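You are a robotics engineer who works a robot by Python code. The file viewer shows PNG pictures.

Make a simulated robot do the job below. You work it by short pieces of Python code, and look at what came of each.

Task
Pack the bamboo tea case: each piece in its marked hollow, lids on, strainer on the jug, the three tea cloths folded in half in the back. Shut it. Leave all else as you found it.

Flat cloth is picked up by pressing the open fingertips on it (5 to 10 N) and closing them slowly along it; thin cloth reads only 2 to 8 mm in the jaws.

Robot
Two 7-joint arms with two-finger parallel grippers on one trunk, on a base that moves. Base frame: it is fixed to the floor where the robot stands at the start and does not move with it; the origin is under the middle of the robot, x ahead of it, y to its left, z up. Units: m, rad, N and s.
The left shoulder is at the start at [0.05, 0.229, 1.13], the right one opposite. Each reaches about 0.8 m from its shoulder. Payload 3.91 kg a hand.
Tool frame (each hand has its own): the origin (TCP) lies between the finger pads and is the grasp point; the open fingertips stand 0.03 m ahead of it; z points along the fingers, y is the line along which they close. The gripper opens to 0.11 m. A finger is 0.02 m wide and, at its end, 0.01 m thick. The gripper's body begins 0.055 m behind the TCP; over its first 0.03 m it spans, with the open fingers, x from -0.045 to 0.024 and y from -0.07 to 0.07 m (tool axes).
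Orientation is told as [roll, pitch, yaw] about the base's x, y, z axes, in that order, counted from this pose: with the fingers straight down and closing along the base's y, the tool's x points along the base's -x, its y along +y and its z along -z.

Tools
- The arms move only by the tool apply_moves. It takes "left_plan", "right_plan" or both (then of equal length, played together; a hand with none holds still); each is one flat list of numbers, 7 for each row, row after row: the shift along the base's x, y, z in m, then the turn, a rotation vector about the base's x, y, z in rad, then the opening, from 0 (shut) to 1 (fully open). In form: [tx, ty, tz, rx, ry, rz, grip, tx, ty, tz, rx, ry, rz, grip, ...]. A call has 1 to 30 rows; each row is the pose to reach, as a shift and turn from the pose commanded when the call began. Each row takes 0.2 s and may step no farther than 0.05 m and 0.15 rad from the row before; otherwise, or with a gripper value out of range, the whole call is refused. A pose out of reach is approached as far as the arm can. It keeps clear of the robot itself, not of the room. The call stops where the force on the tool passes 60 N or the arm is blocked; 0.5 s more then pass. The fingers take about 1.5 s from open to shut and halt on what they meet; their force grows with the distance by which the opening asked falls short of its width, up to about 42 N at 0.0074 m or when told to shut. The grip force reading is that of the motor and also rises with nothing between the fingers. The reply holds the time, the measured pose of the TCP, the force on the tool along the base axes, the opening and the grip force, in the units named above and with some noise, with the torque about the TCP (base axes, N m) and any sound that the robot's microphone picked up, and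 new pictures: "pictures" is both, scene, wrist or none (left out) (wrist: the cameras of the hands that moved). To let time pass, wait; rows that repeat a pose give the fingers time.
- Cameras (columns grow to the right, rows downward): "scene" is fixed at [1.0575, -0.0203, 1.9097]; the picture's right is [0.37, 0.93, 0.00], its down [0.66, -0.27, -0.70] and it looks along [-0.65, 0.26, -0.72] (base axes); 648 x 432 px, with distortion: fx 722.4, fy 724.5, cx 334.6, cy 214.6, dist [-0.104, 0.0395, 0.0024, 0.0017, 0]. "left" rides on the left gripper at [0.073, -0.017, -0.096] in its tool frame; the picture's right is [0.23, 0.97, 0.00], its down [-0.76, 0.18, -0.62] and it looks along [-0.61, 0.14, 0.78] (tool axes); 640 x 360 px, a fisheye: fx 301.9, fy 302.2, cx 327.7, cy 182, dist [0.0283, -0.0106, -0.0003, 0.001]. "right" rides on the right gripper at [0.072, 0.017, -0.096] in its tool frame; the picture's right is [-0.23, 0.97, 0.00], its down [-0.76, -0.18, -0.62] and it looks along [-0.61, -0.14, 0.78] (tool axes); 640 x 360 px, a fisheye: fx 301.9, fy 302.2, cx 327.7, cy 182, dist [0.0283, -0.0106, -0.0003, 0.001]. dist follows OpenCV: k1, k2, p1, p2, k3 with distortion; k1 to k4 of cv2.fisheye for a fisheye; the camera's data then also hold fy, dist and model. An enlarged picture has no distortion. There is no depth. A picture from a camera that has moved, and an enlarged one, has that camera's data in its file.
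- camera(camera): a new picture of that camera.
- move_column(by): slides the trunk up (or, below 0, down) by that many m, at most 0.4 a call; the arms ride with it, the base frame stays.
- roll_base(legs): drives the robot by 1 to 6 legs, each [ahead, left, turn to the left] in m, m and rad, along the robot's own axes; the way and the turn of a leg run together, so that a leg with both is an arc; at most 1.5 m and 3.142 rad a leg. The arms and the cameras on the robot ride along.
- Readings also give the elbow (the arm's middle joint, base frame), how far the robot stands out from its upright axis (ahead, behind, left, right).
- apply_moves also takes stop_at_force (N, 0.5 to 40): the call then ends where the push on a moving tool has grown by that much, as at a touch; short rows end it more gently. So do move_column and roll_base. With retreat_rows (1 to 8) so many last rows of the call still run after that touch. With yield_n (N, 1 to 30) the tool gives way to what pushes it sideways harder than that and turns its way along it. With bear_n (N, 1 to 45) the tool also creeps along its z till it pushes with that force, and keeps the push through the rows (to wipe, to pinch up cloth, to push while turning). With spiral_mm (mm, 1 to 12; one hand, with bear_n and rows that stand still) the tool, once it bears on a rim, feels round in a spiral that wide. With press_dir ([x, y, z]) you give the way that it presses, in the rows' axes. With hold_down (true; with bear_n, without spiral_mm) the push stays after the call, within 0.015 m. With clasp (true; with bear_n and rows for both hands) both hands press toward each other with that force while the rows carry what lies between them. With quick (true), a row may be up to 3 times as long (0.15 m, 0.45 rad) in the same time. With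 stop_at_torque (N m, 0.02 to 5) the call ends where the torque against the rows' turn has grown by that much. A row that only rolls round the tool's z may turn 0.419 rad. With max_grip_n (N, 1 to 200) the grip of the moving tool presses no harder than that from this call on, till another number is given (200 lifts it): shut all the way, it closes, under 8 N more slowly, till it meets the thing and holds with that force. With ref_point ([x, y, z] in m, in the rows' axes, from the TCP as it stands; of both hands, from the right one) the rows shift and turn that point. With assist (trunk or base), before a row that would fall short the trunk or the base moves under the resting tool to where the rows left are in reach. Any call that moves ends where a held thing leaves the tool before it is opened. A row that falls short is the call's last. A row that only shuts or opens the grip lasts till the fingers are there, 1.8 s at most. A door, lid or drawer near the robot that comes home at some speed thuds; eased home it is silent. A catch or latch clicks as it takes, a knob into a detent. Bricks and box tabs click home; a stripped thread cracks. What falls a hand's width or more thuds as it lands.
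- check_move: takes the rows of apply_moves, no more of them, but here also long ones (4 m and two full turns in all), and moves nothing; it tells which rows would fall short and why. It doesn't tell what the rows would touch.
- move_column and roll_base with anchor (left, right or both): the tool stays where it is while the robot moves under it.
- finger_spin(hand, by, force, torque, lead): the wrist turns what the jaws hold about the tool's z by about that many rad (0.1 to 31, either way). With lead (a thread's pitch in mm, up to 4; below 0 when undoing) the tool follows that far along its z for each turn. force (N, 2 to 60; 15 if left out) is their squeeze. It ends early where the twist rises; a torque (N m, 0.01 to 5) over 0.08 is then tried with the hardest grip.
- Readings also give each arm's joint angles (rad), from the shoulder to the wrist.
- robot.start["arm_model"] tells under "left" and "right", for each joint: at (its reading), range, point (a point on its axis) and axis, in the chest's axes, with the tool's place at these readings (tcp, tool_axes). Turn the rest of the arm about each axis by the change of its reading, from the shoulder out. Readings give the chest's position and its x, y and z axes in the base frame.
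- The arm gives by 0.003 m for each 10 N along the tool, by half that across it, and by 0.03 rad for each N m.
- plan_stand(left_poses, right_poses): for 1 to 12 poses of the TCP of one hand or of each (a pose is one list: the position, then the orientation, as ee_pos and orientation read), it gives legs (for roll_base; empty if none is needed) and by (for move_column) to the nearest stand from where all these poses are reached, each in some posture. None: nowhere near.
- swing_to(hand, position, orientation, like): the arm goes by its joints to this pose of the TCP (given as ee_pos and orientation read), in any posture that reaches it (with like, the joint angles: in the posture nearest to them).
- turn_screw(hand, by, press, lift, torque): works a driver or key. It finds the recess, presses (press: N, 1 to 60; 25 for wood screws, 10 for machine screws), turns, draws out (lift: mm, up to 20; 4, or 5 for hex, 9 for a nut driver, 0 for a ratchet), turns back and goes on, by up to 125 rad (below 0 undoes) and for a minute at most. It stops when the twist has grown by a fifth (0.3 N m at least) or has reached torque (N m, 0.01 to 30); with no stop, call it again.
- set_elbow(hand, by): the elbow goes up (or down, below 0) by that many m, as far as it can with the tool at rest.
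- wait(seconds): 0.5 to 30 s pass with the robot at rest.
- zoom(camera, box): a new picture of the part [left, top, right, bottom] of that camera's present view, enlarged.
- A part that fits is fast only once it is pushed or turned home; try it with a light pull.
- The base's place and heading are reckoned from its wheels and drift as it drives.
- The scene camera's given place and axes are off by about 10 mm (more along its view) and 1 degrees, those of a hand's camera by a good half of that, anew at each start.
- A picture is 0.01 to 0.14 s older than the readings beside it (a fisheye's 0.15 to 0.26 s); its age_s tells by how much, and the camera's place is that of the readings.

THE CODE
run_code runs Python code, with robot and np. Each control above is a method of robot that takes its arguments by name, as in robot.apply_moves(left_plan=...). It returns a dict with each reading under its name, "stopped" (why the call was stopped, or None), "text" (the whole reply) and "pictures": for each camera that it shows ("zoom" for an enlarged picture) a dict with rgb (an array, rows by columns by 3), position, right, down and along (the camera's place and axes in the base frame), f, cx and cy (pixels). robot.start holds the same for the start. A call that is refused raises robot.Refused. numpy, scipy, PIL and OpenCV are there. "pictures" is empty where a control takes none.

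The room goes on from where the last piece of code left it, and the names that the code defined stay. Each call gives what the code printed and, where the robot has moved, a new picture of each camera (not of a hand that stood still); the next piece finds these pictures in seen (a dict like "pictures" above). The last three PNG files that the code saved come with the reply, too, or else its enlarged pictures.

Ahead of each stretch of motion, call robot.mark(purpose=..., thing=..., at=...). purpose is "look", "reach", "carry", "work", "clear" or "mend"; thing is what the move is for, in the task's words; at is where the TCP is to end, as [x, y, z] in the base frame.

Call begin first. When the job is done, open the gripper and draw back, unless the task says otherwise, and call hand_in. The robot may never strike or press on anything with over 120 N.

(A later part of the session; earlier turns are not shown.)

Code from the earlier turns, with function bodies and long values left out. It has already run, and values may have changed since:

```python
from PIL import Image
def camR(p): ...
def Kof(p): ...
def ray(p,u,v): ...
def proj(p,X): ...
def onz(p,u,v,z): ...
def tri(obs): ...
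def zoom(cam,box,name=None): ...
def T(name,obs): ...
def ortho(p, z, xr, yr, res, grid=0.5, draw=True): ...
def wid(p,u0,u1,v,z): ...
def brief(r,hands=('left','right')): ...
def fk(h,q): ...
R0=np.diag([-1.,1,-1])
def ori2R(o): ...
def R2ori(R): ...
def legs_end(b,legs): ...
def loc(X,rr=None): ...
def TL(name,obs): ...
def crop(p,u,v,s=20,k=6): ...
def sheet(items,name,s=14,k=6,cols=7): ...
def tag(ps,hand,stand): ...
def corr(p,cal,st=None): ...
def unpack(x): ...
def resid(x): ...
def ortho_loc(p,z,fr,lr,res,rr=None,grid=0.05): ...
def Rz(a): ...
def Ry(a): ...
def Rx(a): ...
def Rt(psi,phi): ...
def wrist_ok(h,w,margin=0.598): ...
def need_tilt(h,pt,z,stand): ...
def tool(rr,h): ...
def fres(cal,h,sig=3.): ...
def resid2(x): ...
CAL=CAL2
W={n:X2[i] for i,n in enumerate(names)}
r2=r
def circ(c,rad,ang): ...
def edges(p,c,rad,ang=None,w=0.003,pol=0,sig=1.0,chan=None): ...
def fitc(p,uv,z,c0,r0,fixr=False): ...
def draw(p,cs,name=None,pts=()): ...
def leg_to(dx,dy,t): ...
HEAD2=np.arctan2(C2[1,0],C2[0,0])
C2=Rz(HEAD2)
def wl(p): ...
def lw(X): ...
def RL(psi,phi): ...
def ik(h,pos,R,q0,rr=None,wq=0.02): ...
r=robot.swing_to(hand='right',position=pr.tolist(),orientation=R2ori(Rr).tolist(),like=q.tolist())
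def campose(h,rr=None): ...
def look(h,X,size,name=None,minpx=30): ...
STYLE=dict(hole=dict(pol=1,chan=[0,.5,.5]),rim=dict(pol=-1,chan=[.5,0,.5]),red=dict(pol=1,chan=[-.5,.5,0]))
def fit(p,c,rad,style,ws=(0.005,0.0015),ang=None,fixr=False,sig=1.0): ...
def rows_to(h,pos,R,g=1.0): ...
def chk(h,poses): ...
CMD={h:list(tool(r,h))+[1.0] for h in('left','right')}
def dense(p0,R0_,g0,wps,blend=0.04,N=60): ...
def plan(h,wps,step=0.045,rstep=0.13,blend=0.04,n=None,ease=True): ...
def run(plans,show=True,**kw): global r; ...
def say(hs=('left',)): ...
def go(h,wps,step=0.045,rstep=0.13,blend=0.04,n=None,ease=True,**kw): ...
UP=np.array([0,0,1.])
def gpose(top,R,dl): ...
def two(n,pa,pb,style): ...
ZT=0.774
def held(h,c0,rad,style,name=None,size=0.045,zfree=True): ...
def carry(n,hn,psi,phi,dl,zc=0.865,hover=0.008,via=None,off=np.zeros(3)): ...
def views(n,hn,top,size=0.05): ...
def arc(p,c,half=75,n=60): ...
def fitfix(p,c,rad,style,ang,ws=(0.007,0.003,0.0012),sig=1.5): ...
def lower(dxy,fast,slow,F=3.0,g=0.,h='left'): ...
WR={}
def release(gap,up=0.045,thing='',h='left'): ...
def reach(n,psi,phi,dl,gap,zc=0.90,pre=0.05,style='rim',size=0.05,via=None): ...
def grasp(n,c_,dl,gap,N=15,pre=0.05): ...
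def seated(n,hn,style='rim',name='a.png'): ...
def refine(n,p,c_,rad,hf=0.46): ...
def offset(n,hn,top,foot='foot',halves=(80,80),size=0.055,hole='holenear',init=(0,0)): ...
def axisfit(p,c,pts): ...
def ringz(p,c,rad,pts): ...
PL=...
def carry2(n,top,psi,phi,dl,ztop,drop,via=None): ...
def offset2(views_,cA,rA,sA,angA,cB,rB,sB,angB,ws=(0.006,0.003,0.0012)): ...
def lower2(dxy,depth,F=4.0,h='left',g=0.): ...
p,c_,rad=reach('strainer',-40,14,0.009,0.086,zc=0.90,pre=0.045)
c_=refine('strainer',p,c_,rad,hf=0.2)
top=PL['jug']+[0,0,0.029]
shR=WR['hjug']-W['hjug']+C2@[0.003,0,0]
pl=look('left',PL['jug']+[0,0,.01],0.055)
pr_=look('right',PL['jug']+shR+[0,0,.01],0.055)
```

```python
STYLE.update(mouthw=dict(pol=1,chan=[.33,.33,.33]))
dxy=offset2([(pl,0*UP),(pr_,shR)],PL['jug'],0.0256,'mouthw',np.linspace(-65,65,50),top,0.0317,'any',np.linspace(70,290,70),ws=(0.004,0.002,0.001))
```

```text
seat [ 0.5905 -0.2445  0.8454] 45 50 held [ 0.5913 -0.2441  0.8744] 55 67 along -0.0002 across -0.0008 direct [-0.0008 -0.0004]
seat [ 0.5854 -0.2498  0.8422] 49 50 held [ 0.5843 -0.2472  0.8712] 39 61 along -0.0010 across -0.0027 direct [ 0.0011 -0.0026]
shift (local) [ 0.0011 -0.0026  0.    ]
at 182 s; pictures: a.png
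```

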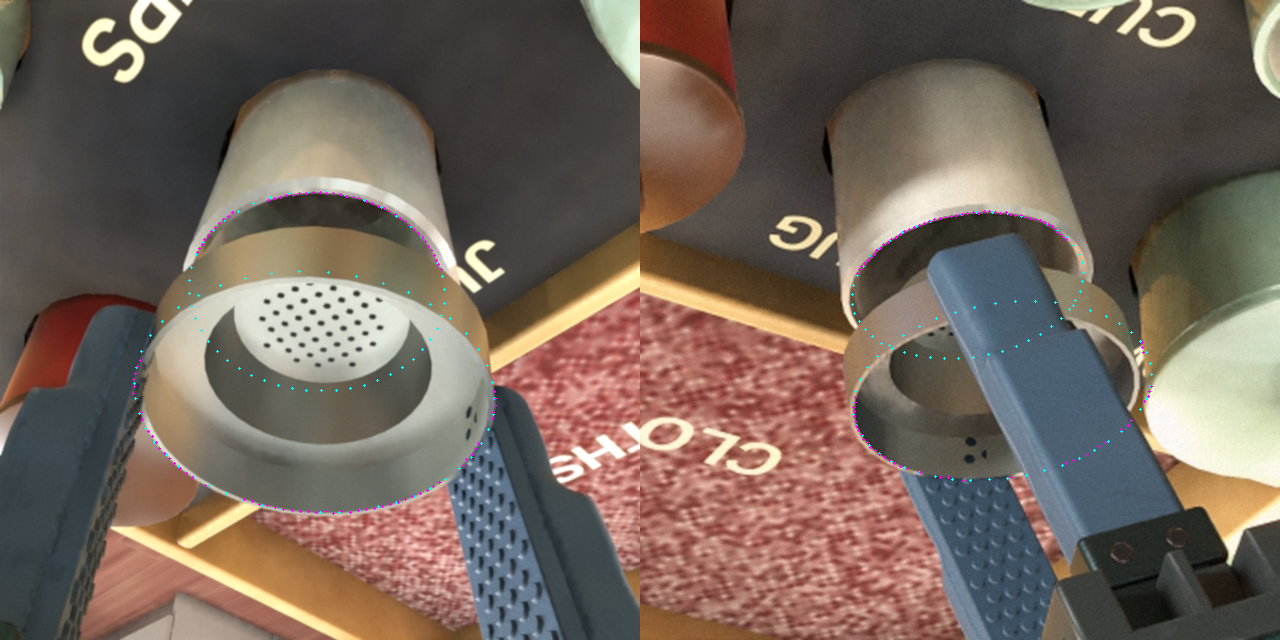

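```python
lower(C2@[0.0002,-0.0015,0],0.013,0.011,F=2.5)
pl=look('left',PL['jug']+[0,0,.01],0.055); pr_=look('right',PL['jug']+shR+[0,0,.01],0.055)
Image.fromarray(np.hstack([pl['rgb'],pr_['rgb']])).save('a.png')
```

```text
t 184.4 ["left joints allow a turn about the tool's z of: [3.665, -3.142]", 'stops so far: 1', "stopped in row 10 (left hand): the force on the tool changed by as much as was asked; the commanded pose now lies on the row's line, as far along as the tool got"]
  left loc [ 0.5893 -0.2416  0.8768] err [0. 0. 0.] F [0.0, -0.1, 0.8] T [0.02, -0.01, 0.0] gap 0.0596 gf 12.1 q [1.033, 0.237, -1.091, 1.337, 0.869, -1.524, 0.475]
went down 0.017953248683748924
at 184 s; pictures: scene, left, a.png
```

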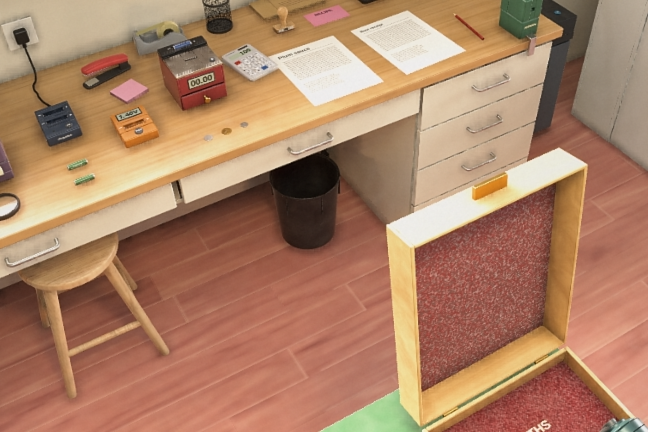

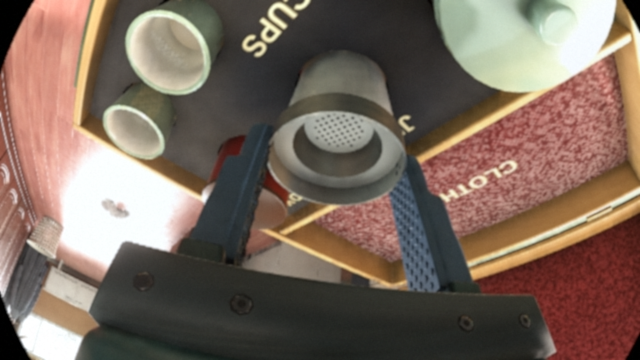

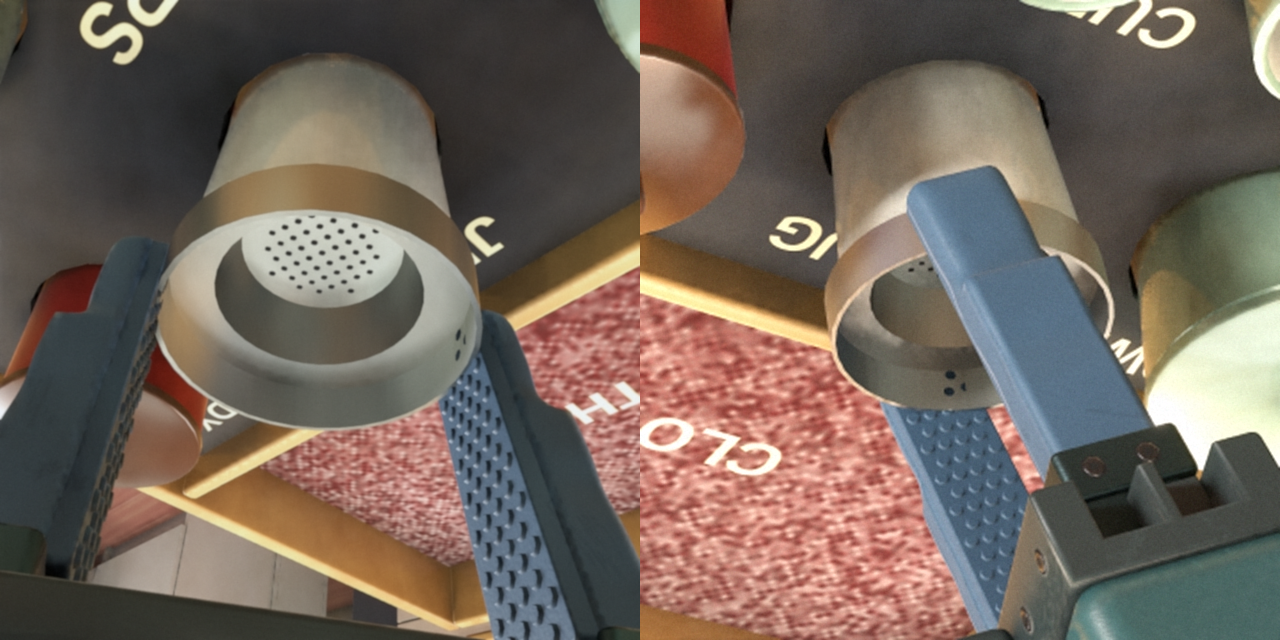

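```python
release(0.074,thing='strainer',up=0.055)
kk=look('right',wl([0.60,-0.24,0.81]),0.19,'b')
def base_local(rr=None):
    rr=rr or r; c=lw(np.array(rr['chest position'])); C=np.array(rr['chest axes']); y=np.arctan2(C[0,1],C[0,0])-HEAD2
    return np.array([c[0],c[1],(y+np.pi)%(2*np.pi)-np.pi])
def drive(f,l,yaw,show=True):
    global r
    b0=base_local(); d=Rz(-b0[2])@np.array([f-b0[0],l-b0[1],0])
    r=robot.roll_base(legs=[leg_to(d[0],d[1],yaw-b0[2])])
    for h in CMD: CMD[h][:2]=tool(r,h)
    if show: say(('left','right')); print('base',base_local())
robot.mark(purpose="reach",thing="grey tea cloth",at=wl([0.69,-0.12,0.93]).tolist())
drive(0.150,-0.17,0.016)
```

```text
t 185.9 ["left joints allow a turn about the tool's z of: [3.665, -3.142]", 'stops so far: 1']
  left loc [ 0.5891 -0.2412  0.9315] err [ 0.0003 -0.0004 -0.0003] F [-0.1, 0.1, 0.0] T [0.0, -0.02, -0.01] gap 0.0736 gf 0.0 q [1.108, 0.239, -1.042, 1.391, 0.916, -1.641, 0.496]
t 192.3 ['stops so far: 2', "stopped in leg 1: the robot was blocked (the scanner: something stands in the base's way); the commanded pose is now the measured one"]
  left loc [ 0.6881 -0.1544  0.9318] err [0. 0. 0.] F [-0.1, 0.2, 0.2] T [-0.01, -0.01, 0.0] gap 0.0736 gf 0.0 q [1.108, 0.239, -1.042, 1.389, 0.918, -1.641, 0.496]
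  right loc [ 0.6025 -0.5035  1.1002] err [0. 0. 0.] F [0.2, 0.0, 0.3] T [-0.01, 0.03, -0.01] gap 0.11 gf 0.1 q [1.44, 0.923, -0.993, 1.522, -1.574, 1.937, 2.389]
base [ 0.1352 -0.1472 -0.0839]
at 192 s; pictures: scene, right, left, b.png
```

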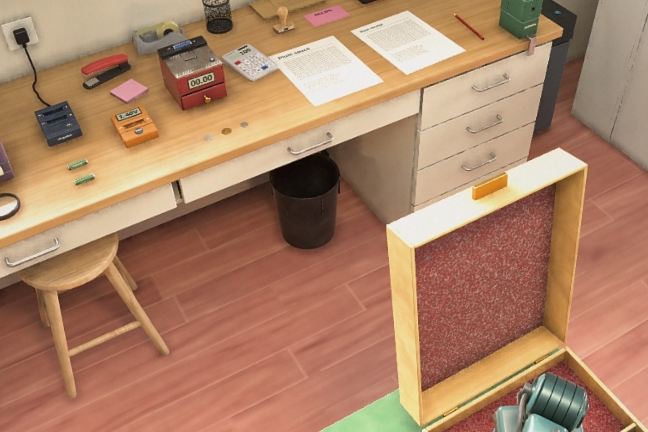

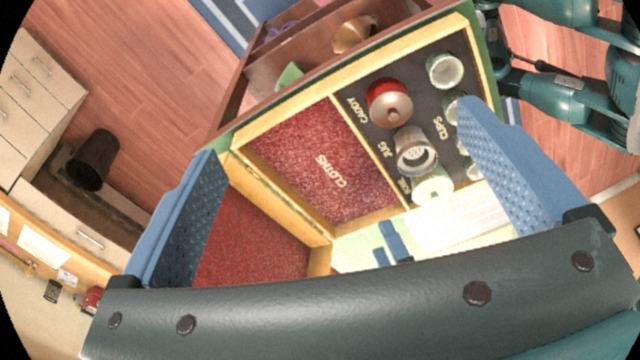

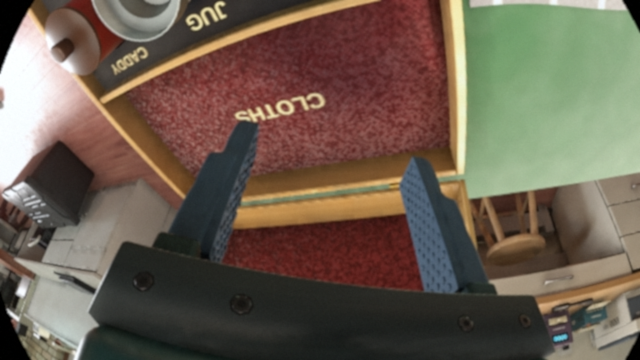

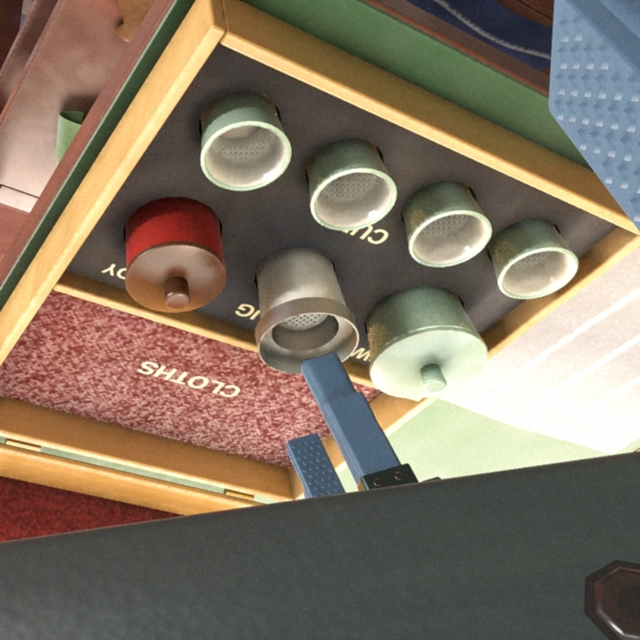

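```python
PC=dict(seen)
n1=look('right',wl([0.75,-0.24,0.80]),0.20,'a'); 
PLc=corr(dict(PC['left'],hand='left'),CAL); PRc=corr(dict(PC['right'],hand='right'),CAL)
Image.fromarray(np.hstack([ortho_loc(p,0.815,(0.60,0.95),(-0.45,-0.02),0.0007,rr=r2,grid=0.05) for p in(PLc,n1)])).save('b.png')
def chk2(seq):
    o=robot.check_move(left_plan=[float(x) for s_ in seq for x in rows_to('left',*s_[0])],right_plan=[float(x) for s_ in seq for x in rows_to('right',*s_[1])]); return o['text']
YAW=0.016
def pair(f,l,ztip,roll=0.,half=0.10,yaw=None):
    """both hands on a line across the table; (f,l,ztip): the middle between the fingertips; roll>0: fingers point away from the robot"""
    yaw=YAW if yaw is None else yaw; out=[]
    for sg in(1,-1):
        R=C2@Rz(yaw)@Ry(-np.radians(roll))@Rz(-sg*np.pi/2)@R0
        tip=wl(np.array([f,l,ztip])+Rz(yaw)@[0,sg*half,0]); out.append((tip-0.03*R[:,2],R))
    return out
print(chk2([[(wl([0.6,0.0,0.95]),RL(-60,5)),(wl([0.56,-0.3,1.0]),RL(85,0))],pair(0.555,0.064,0.88),pair(0.555,0.064,0.775),pair(0.58,0.064,0.94),pair(0.72,0.0,0.95,10),pair(0.74,-0.237,0.95,12),pair(0.81,-0.237,0.92,25),pair(0.81,-0.237,0.89,25),pair(0.70,-0.237,0.80,10)]))
```

```text
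every row is in reach
at 192 s; pictures: scene, a.png, b.png
```

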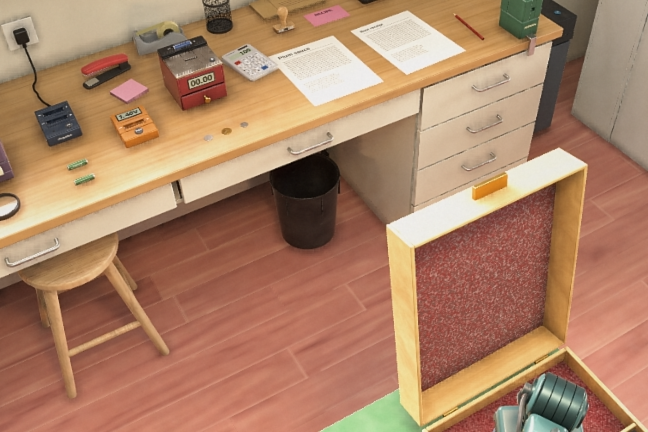

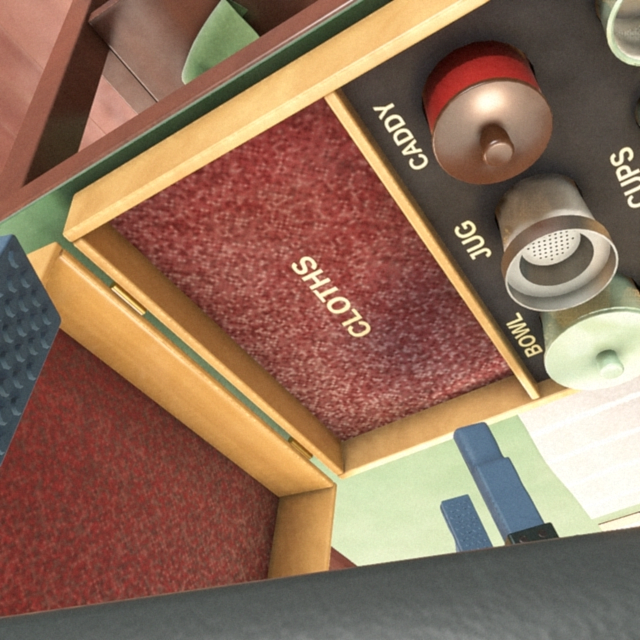

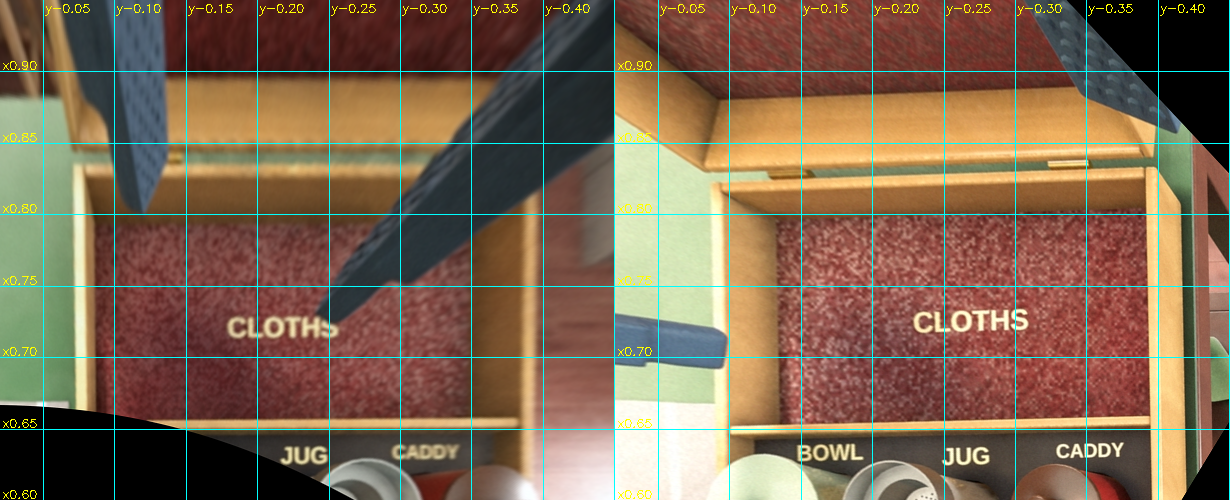

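```python
def go2(wpsL,wpsR,step=0.045,rstep=0.13,blend=0.04,ease=True,n=None,**kw):
    if n is None: n=max(len(plan('left',wpsL,step,rstep,blend,None,ease)),len(plan('right',wpsR,step,rstep,blend,None,ease)))
    return run({'left':plan('left',wpsL,step,rstep,blend,n,ease),'right':plan('right',wpsR,step,rstep,blend,n,ease)},**kw)
G0=0.045/0.11
(pL,RLh),(pR,RRh)=pair(0.553,0.066,0.865)
robot.mark(purpose="reach",thing="grey tea cloth",at=(pL-[0,0,0.09]).tolist())
go2([(wl([0.60,0.06,0.95]),RL(-65,4),0.55),(pL,RLh,G0)],[(wl([0.56,-0.13,0.97]),RL(86,2),0.6),(pR,RRh,G0)],blend=0.1)
def pics(): return [corr(dict(robot.camera(camera=h)['pictures'][h],hand=h),CAL) for h in('left','right')]
pa,pb=pics()
Image.fromarray(np.hstack([ortho_loc(p,ZT+.002,(0.38,0.73),(-0.12,0.24),0.0006,rr=r2,grid=0.05) for p in(pa,pb)])).save('b.png')
```

```text
t 195.3 ["left joints allow a turn about the tool's z of: [2.094, -3.84]", "right joints allow a turn about the tool's z of: [0.175, -5.76]", 'stops so far: 2']
  left loc [0.5509 0.1659 0.8947] err [ 0.0005  0.0002 -0.0003] F [-0.2, 0.3, 0.2] T [-0.03, -0.02, -0.01] gap 0.0466 gf 0.0 q [0.782, 1.241, -0.939, 1.983, 1.306, -1.546, -0.805]
  right loc [ 0.5545 -0.0336  0.8948] err [ 0.0001 -0.0004 -0.0002] F [0.2, 0.0, -0.1] T [-0.01, 0.02, -0.01] gap 0.0448 gf 0.1 q [1.314, -0.215, -1.543, 1.189, -1.834, 1.559, 2.878]
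at 195 s; pictures: scene, right, left, b.png
```

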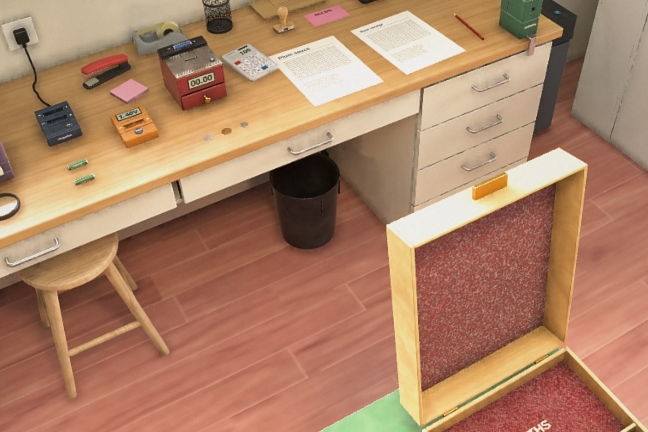

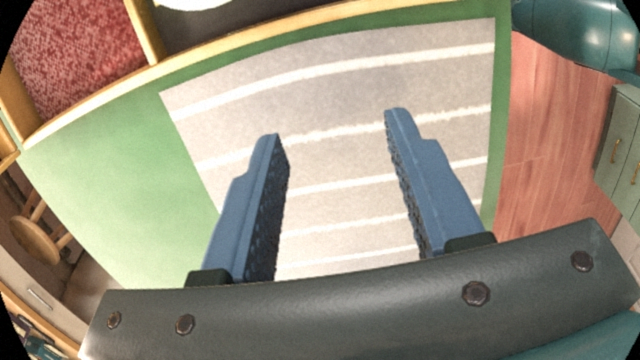

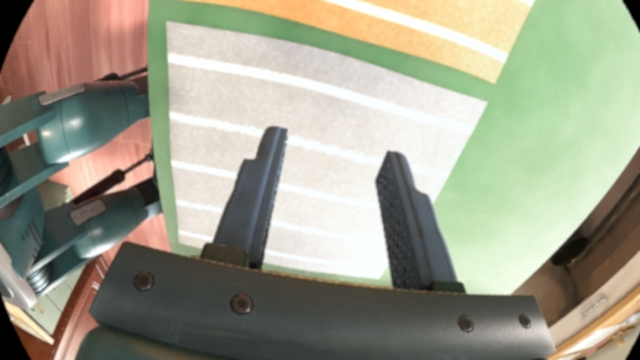

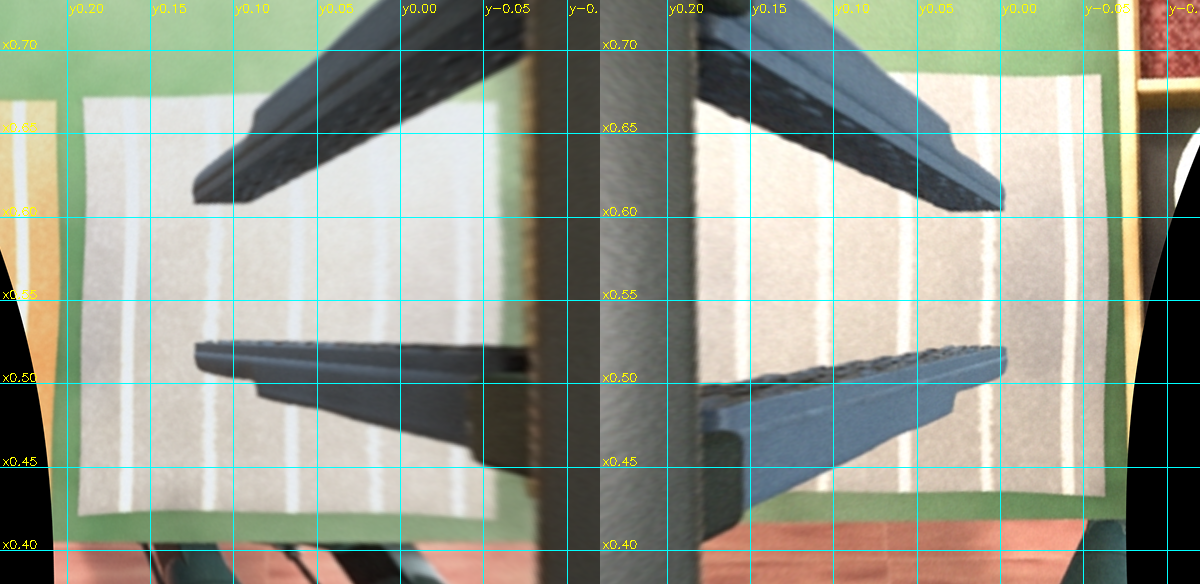

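```python
def tips(h,f,l,z,roll=0.,yaw=None):
    sg=1 if h=='left' else -1; yaw=YAW if yaw is None else yaw
    R=C2@Rz(yaw)@Ry(-np.radians(roll))@Rz(-sg*np.pi/2)@R0
    return wl([f,l,z])-0.03*R[:,2],R
def tiploc(h):
    t,R=tool(r,h); return lw(t+0.03*R[:,2])
a_=tips('left',0.5468,0.163,0.783); b_=tips('right',0.5595,-0.0375,0.783)
robot.mark(purpose="reach",thing="grey tea cloth",at=(a_[0]-[0,0,0.007]).tolist())
go2([(a_[0]+[0,0,.04],a_[1],G0),(*a_,G0)],[(b_[0]+[0,0,.04],b_[1],G0),(*b_,G0)],step=0.03,max_grip_n=200)
robot.mark(purpose="work",thing="grey tea cloth",at=(a_[0]-[0,0,0.007]).tolist())
still=lambda gs: np.array([[0,0,0,0,0,0,g] for g in gs])
run({'left':still([G0]*5),'right':still([G0]*5)},bear_n=7)
print(tiploc('left'),tiploc('right'))
```

```text
t 196.6 ["left joints allow a turn about the tool's z of: [2.094, -4.363]", "right joints allow a turn about the tool's z of: [0.175, -5.76]", 'stops so far: 2']
  left loc [0.5468 0.1629 0.8127] err [-0.      0.0001 -0.0003] F [-0.1, 0.2, 0.2] T [-0.02, -0.02, -0.01] gap 0.0466 gf 0.0 q [0.651, 1.173, -1.016, 1.888, 1.162, -1.374, -0.812]
  right loc [ 0.5595 -0.0372  0.8133] err [ 0.     -0.0003  0.0003] F [0.2, 0.2, -0.1] T [-0.03, 0.02, 0.0] gap 0.0448 gf 0.0 q [1.187, -0.237, -1.639, 1.049, -1.911, 1.414, 2.803]
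t 198.4 ["left joints allow a turn about the tool's z of: [2.094, -4.363]", "right joints allow a turn about the tool's z of: [0.175, -5.76]", 'stops so far: 2']
  left loc [0.5471 0.1628 0.81  ] err [0. 0. 0.] F [0.9, 0.0, 6.2] T [-0.04, -0.02, 0.0] gap 0.0428 gf 0.5 q [0.649, 1.162, -1.019, 1.873, 1.162, -1.377, -0.819]
  right loc [ 0.5599 -0.0373  0.8112] err [0. 0. 0.] F [1.0, 1.1, 6.6] T [0.04, 0.1, -0.02] gap 0.0448 gf 0.1 q [1.182, -0.241, -1.642, 1.042, -1.916, 1.408, 2.801]
[0.547  0.1628 0.78  ] [ 0.56   -0.0374  0.7812]
at 198 s; pictures: scene, right, left
```

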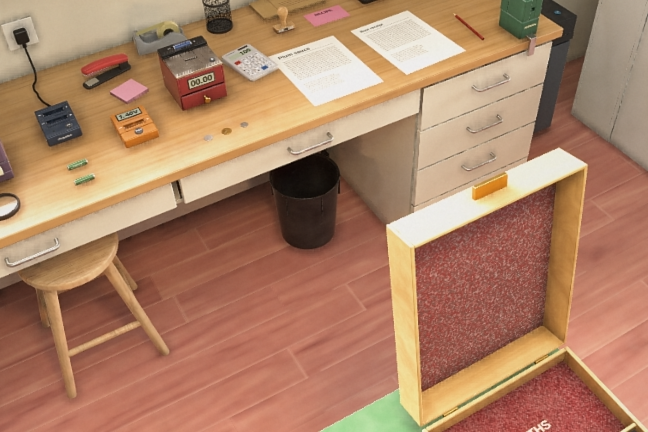

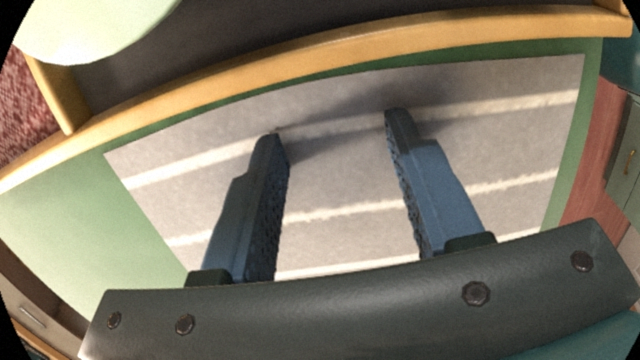

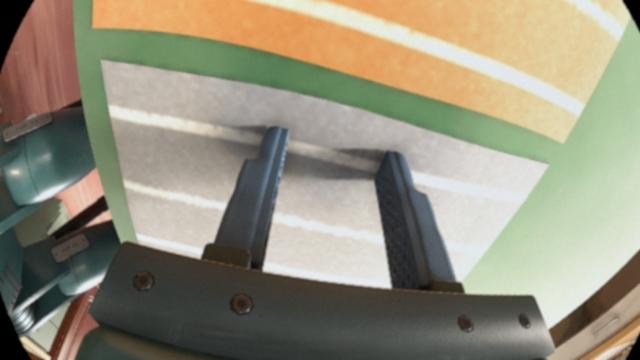

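```python
gs=list(np.linspace(G0,0,10)[1:])+[0.,0.]
run({'left':still(gs),'right':still(gs)},bear_n=7)
print(tiploc('left'),tiploc('right'))
ta=look('left',tool(r,'left')[0]+0.02*tool(r,'left')[1][:,2],0.05); tb=look('right',tool(r,'right')[0]+0.02*tool(r,'right')[1][:,2],0.05)
Image.fromarray(np.hstack([ta['rgb'],tb['rgb']])).save('a.png')
```

```text
t 202.6 ["left joints allow a turn about the tool's z of: [2.094, -4.363]", "right joints allow a turn about the tool's z of: [0.175, -5.76]", 'stops so far: 2']
  left loc [0.548  0.1625 0.81  ] err [0. 0. 0.] F [-1.3, 0.3, 4.5] T [-0.03, 0.01, -0.01] gap 0.0022 gf 41.6 q [0.648, 1.162, -1.018, 1.874, 1.157, -1.372, -0.817]
  right loc [ 0.559  -0.0367  0.8111] err [0. 0. 0.] F [2.6, 1.3, 9.7] T [0.08, 0.0, -0.03] gap 0.0022 gf 41.7 q [1.182, -0.239, -1.642, 1.045, -1.915, 1.405, 2.8]
[0.5481 0.1626 0.78  ] [ 0.5591 -0.0367  0.7811]
at 203 s; pictures: scene, right, left, a.png
```

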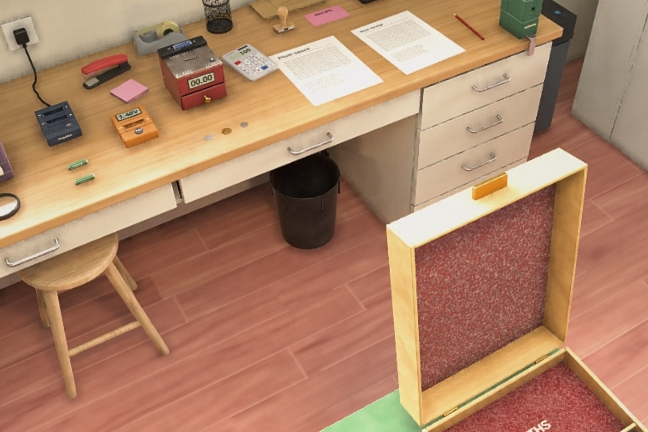

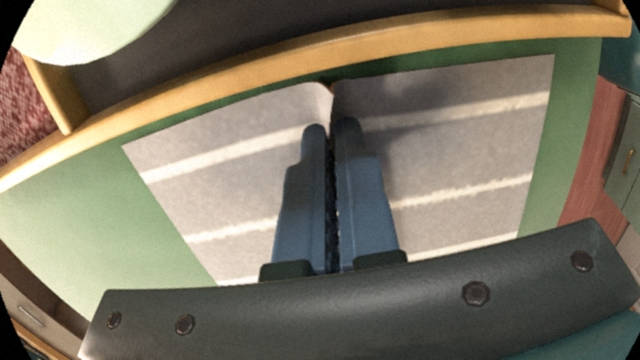

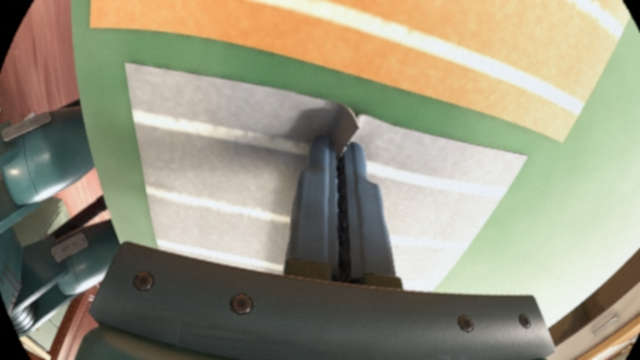

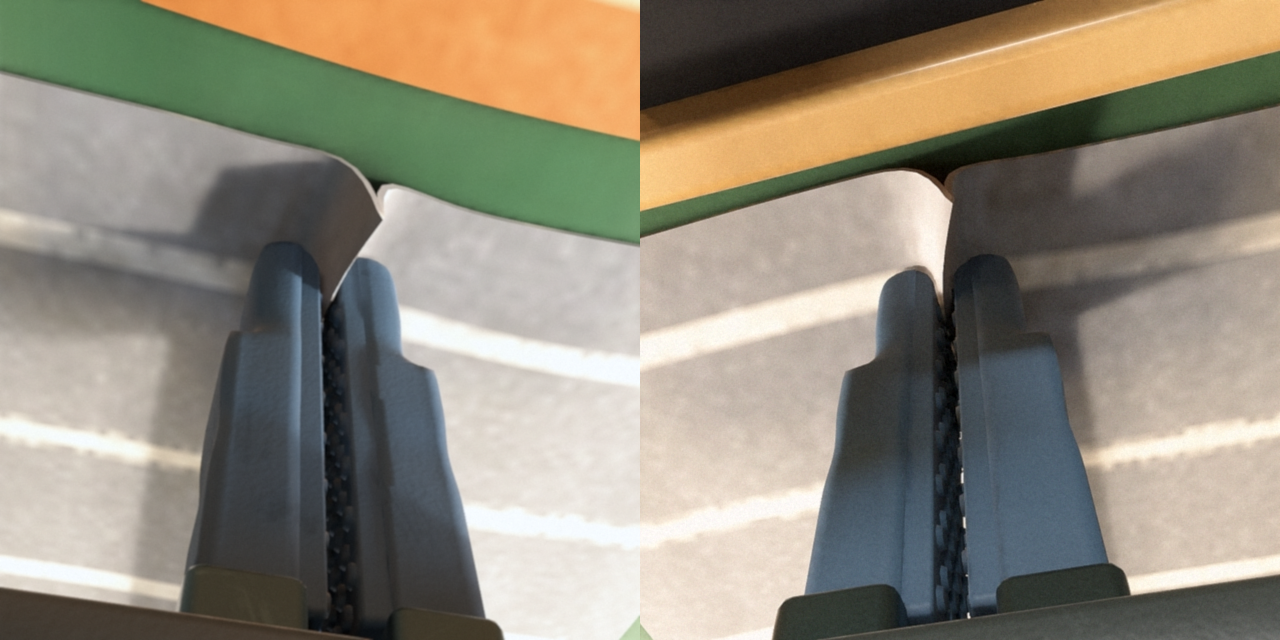

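```python
pa,pb=pics()
print('left corners',lw(onz(pa,125,63,.780)),lw(onz(pa,528,156,.780)),'right',lw(onz(pb,122,146,.781)),lw(onz(pb,554,54,.781)))
robot.mark(purpose="work",thing="grey tea cloth",at=wl([0.70,0.13,0.98]).tolist())
def w3(h,f,l,z,roll=0.,g=0.): return (*tips(h,f,l,z,roll),g)
go2([w3('left',0.548,0.162,0.90),w3('left',0.58,0.158,0.945,2),w3('left',0.70,0.14,0.95,10)],
    [w3('right',0.559,-0.036,0.901),w3('right',0.590,-0.040,0.946,2),w3('right',0.708,-0.058,0.951,10)],step=0.025,blend=0.05)
pa,pb=pics()
```

```text
left corners [0.443  0.1898 0.78  ] [0.6501 0.1904 0.78  ] right [ 0.6643 -0.0612  0.781 ] [ 0.4543 -0.0652  0.781 ]
t 205.6 ["left joints allow a turn about the tool's z of: [2.094, -4.189]", "right joints allow a turn about the tool's z of: [0.524, -5.411]", 'stops so far: 2']
  left loc [0.6941 0.1408 0.9762] err [ 0.0008 -0.0008 -0.0033] F [0.0, 0.1, 0.1] T [0.02, -0.04, -0.01] gap 0.0022 gf 42.2 q [1.094, 0.885, -0.89, 1.557, 1.162, -1.716, -0.965]
  right loc [ 0.7036 -0.0592  0.9769] err [-0.0009  0.0011 -0.0036] F [-0.2, -0.3, -0.3] T [0.04, -0.05, -0.01] gap 0.0022 gf 42.8 q [1.522, -0.38, -1.463, 0.546, -1.824, 1.484, 2.391]
at 206 s; pictures: scene, right, left
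```

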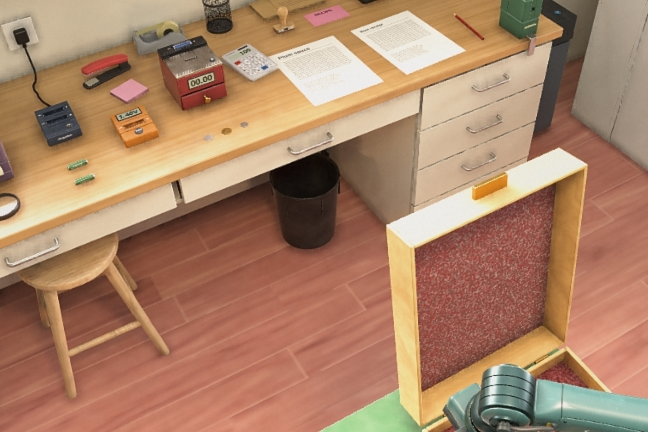

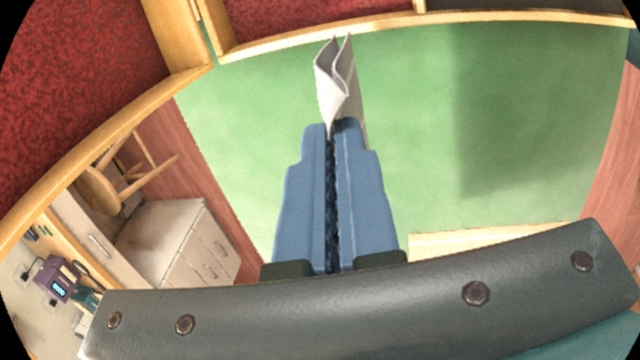

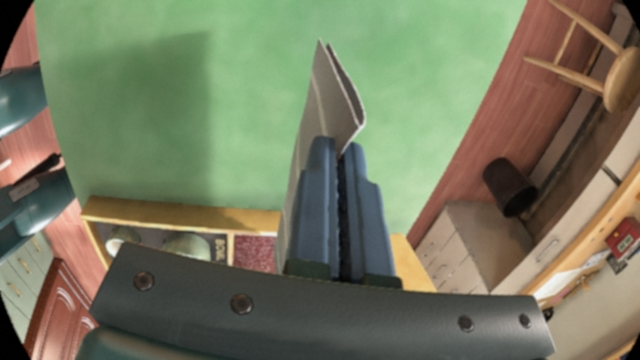

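```python
robot.mark(purpose="carry",thing="grey tea cloth",at=wl([0.70,-0.135,0.83]).tolist())
go2([w3('left',0.725,0.0,0.952,14),w3('left',0.765,-0.136,0.94,20)],
    [w3('right',0.730,-0.198,0.953,14),w3('right',0.768,-0.334,0.941,20)],step=0.035,blend=0.1)
pa,pb=pics()
Image.fromarray(np.hstack([ortho_loc(p,0.815,(0.60,0.95),(-0.45,-0.02),0.0007,rr=r2,grid=0.05) for p in(pa,pb)])).save('b.png')
```

```text
t 208.4 ["left joints allow a turn about the tool's z of: [2.443, -4.189]", "right joints allow a turn about the tool's z of: [0.698, -5.236]", 'stops so far: 2']
  left loc [ 0.7535 -0.1356  0.9647] err [ 0.0013 -0.0004 -0.0035] F [-0.1, -0.2, 0.0] T [0.06, -0.06, -0.02] gap 0.0022 gf 41.9 q [1.257, 0.185, -1.103, 1.171, 0.84, -1.595, -0.646]
  right loc [ 0.758  -0.335   0.9657] err [-0.0004  0.0009 -0.0035] F [0.1, -0.5, -0.2] T [0.06, -0.02, -0.02] gap 0.0022 gf 41.8 q [1.463, 0.41, -1.463, 1.176, -1.902, 1.318, 2.251]
at 209 s; pictures: scene, right, left, b.png
```

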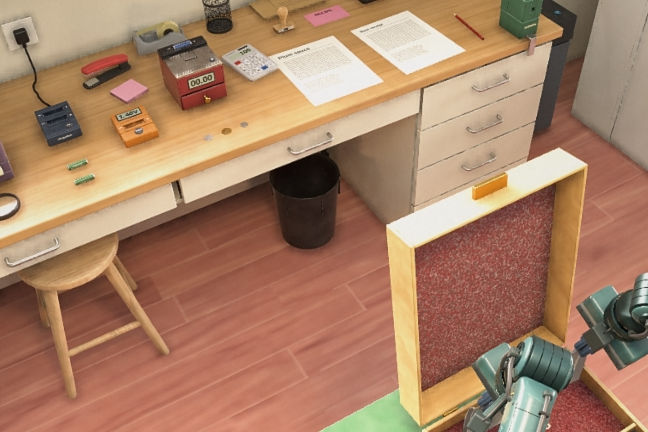

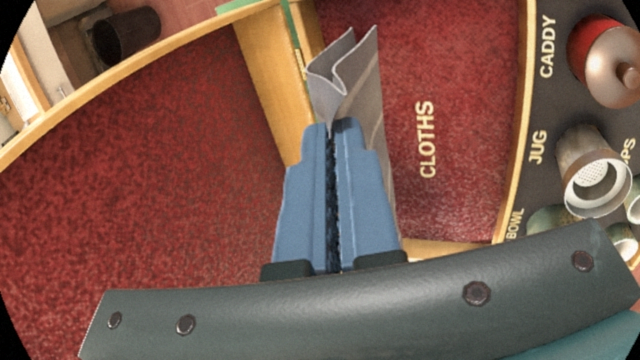

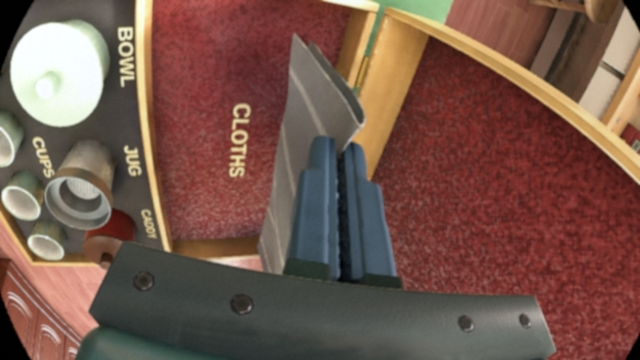

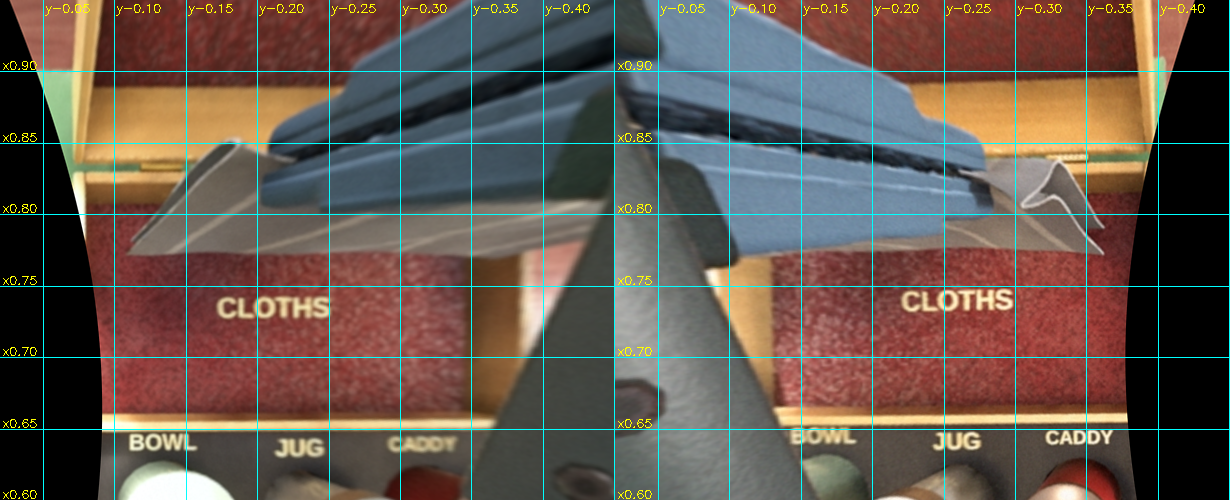

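```python
for h in CMD: CMD[h][:2]=tool(r,h)
def lay(lL,lR,dfL=0.,dfR=0.006,dz=0.,fe=0.697):
    prof=[(0.795,0.925,24),(0.803,0.893,25),(0.780,0.879,22),(fe+0.012,0.806,12),(fe,0.794,10)]
    go2([w3('left',f+dfL,lL,z+dz,ro) for f,z,ro in prof],[w3('right',f+dfR,lR,z+dz+.001,ro) for f,z,ro in prof],step=0.014,blend=0.008)
    print(tiploc('left'),tiploc('right'))
lay(-0.135,-0.333)
```

```text
t 213.1 ["left joints allow a turn about the tool's z of: [2.443, -4.189]", "right joints allow a turn about the tool's z of: [0.698, -5.236]", 'stops so far: 2']
  left loc [ 0.6918 -0.1354  0.8235] err [-0.      0.0003 -0.    ] F [0.0, 0.2, 0.7] T [-0.01, 0.06, 0.0] gap 0.0022 gf 42.5 q [1.018, 0.209, -1.182, 1.201, 0.829, -1.494, -0.588]
  right loc [ 0.6981 -0.3329  0.8245] err [-0.0002 -0.0002 -0.    ] F [0.0, 0.0, 0.0] T [0.0, 0.05, -0.01] gap 0.0022 gf 42.0 q [1.241, 0.421, -1.534, 1.203, -1.939, 1.241, 2.304]
[ 0.6971 -0.1353  0.794 ] [ 0.7032 -0.3329  0.795 ]
at 213 s; pictures: scene, right, left
```

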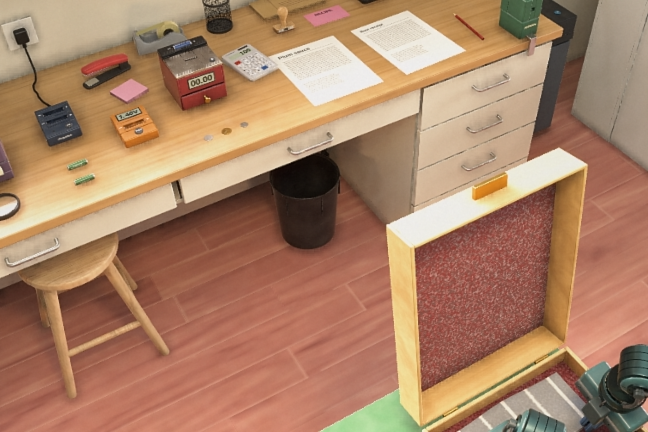

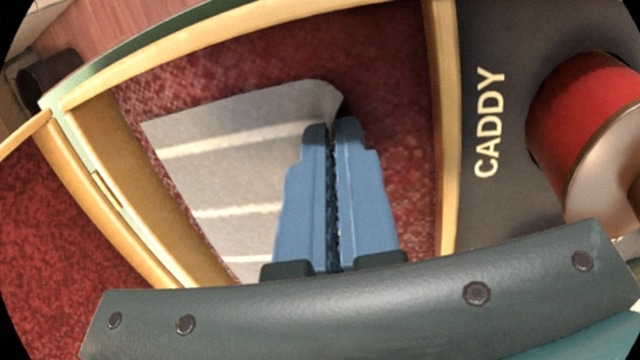

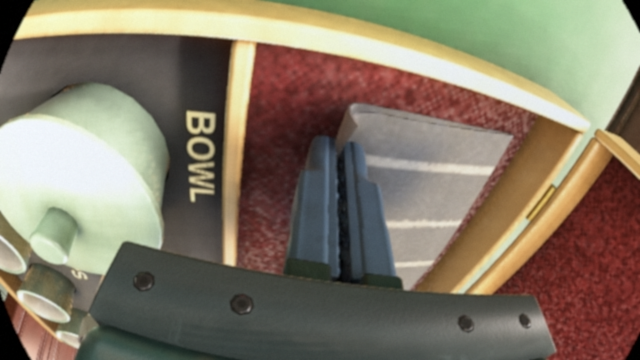

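```python
def letgo(thing,g=0.02/0.11):
    robot.mark(purpose="clear",thing=thing,at=(CMD['left'][0]+[0,0,0.10]).tolist())
    rows=np.array([np.r_[C2@[df,0,dz],0,0,0,gg] for df,dz,gg in[(0,0,g),(-0.002,0.005,g),(-0.007,0.013,g),(-0.011,0.025,g),(-0.012,0.05,0.3),(-0.012,0.085,G0),(-0.012,0.105,G0)]])
    run({'left':rows,'right':rows})
letgo('grey tea cloth')
pa,pb=pics()
Image.fromarray(np.hstack([ortho_loc(p,0.788,(0.60,0.90),(-0.43,-0.04),0.0006,rr=r2,grid=0.05) for p in(pa,pb)])).save('b.png')
ta=look('left',wl([0.73,-0.12,0.79]),0.09); tb=look('right',wl([0.735,-0.35,0.79]),0.09)
Image.fromarray(np.hstack([ta['rgb'],tb['rgb']])).save('a.png')
```

```text
t 215.2 ["left joints allow a turn about the tool's z of: [2.618, -4.189]", "right joints allow a turn about the tool's z of: [0.698, -5.411]", 'stops so far: 2']
  left loc [ 0.6793 -0.1348  0.9288] err [ 0.0005 -0.0003  0.0003] F [0.0, 0.3, 0.2] T [-0.01, 0.01, 0.0] gap 0.0446 gf 0.1 q [1.136, 0.25, -1.093, 1.4, 0.918, -1.737, -0.518]
  right loc [ 0.686  -0.3333  0.9303] err [-0.0002  0.0002  0.0008] F [-0.1, 0.1, -0.1] T [-0.01, -0.01, 0.0] gap 0.0452 gf 0.0 q [1.389, 0.51, -1.459, 1.407, -1.857, 1.443, 2.37]
at 215 s; pictures: scene, right, left, b.png, a.png
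```

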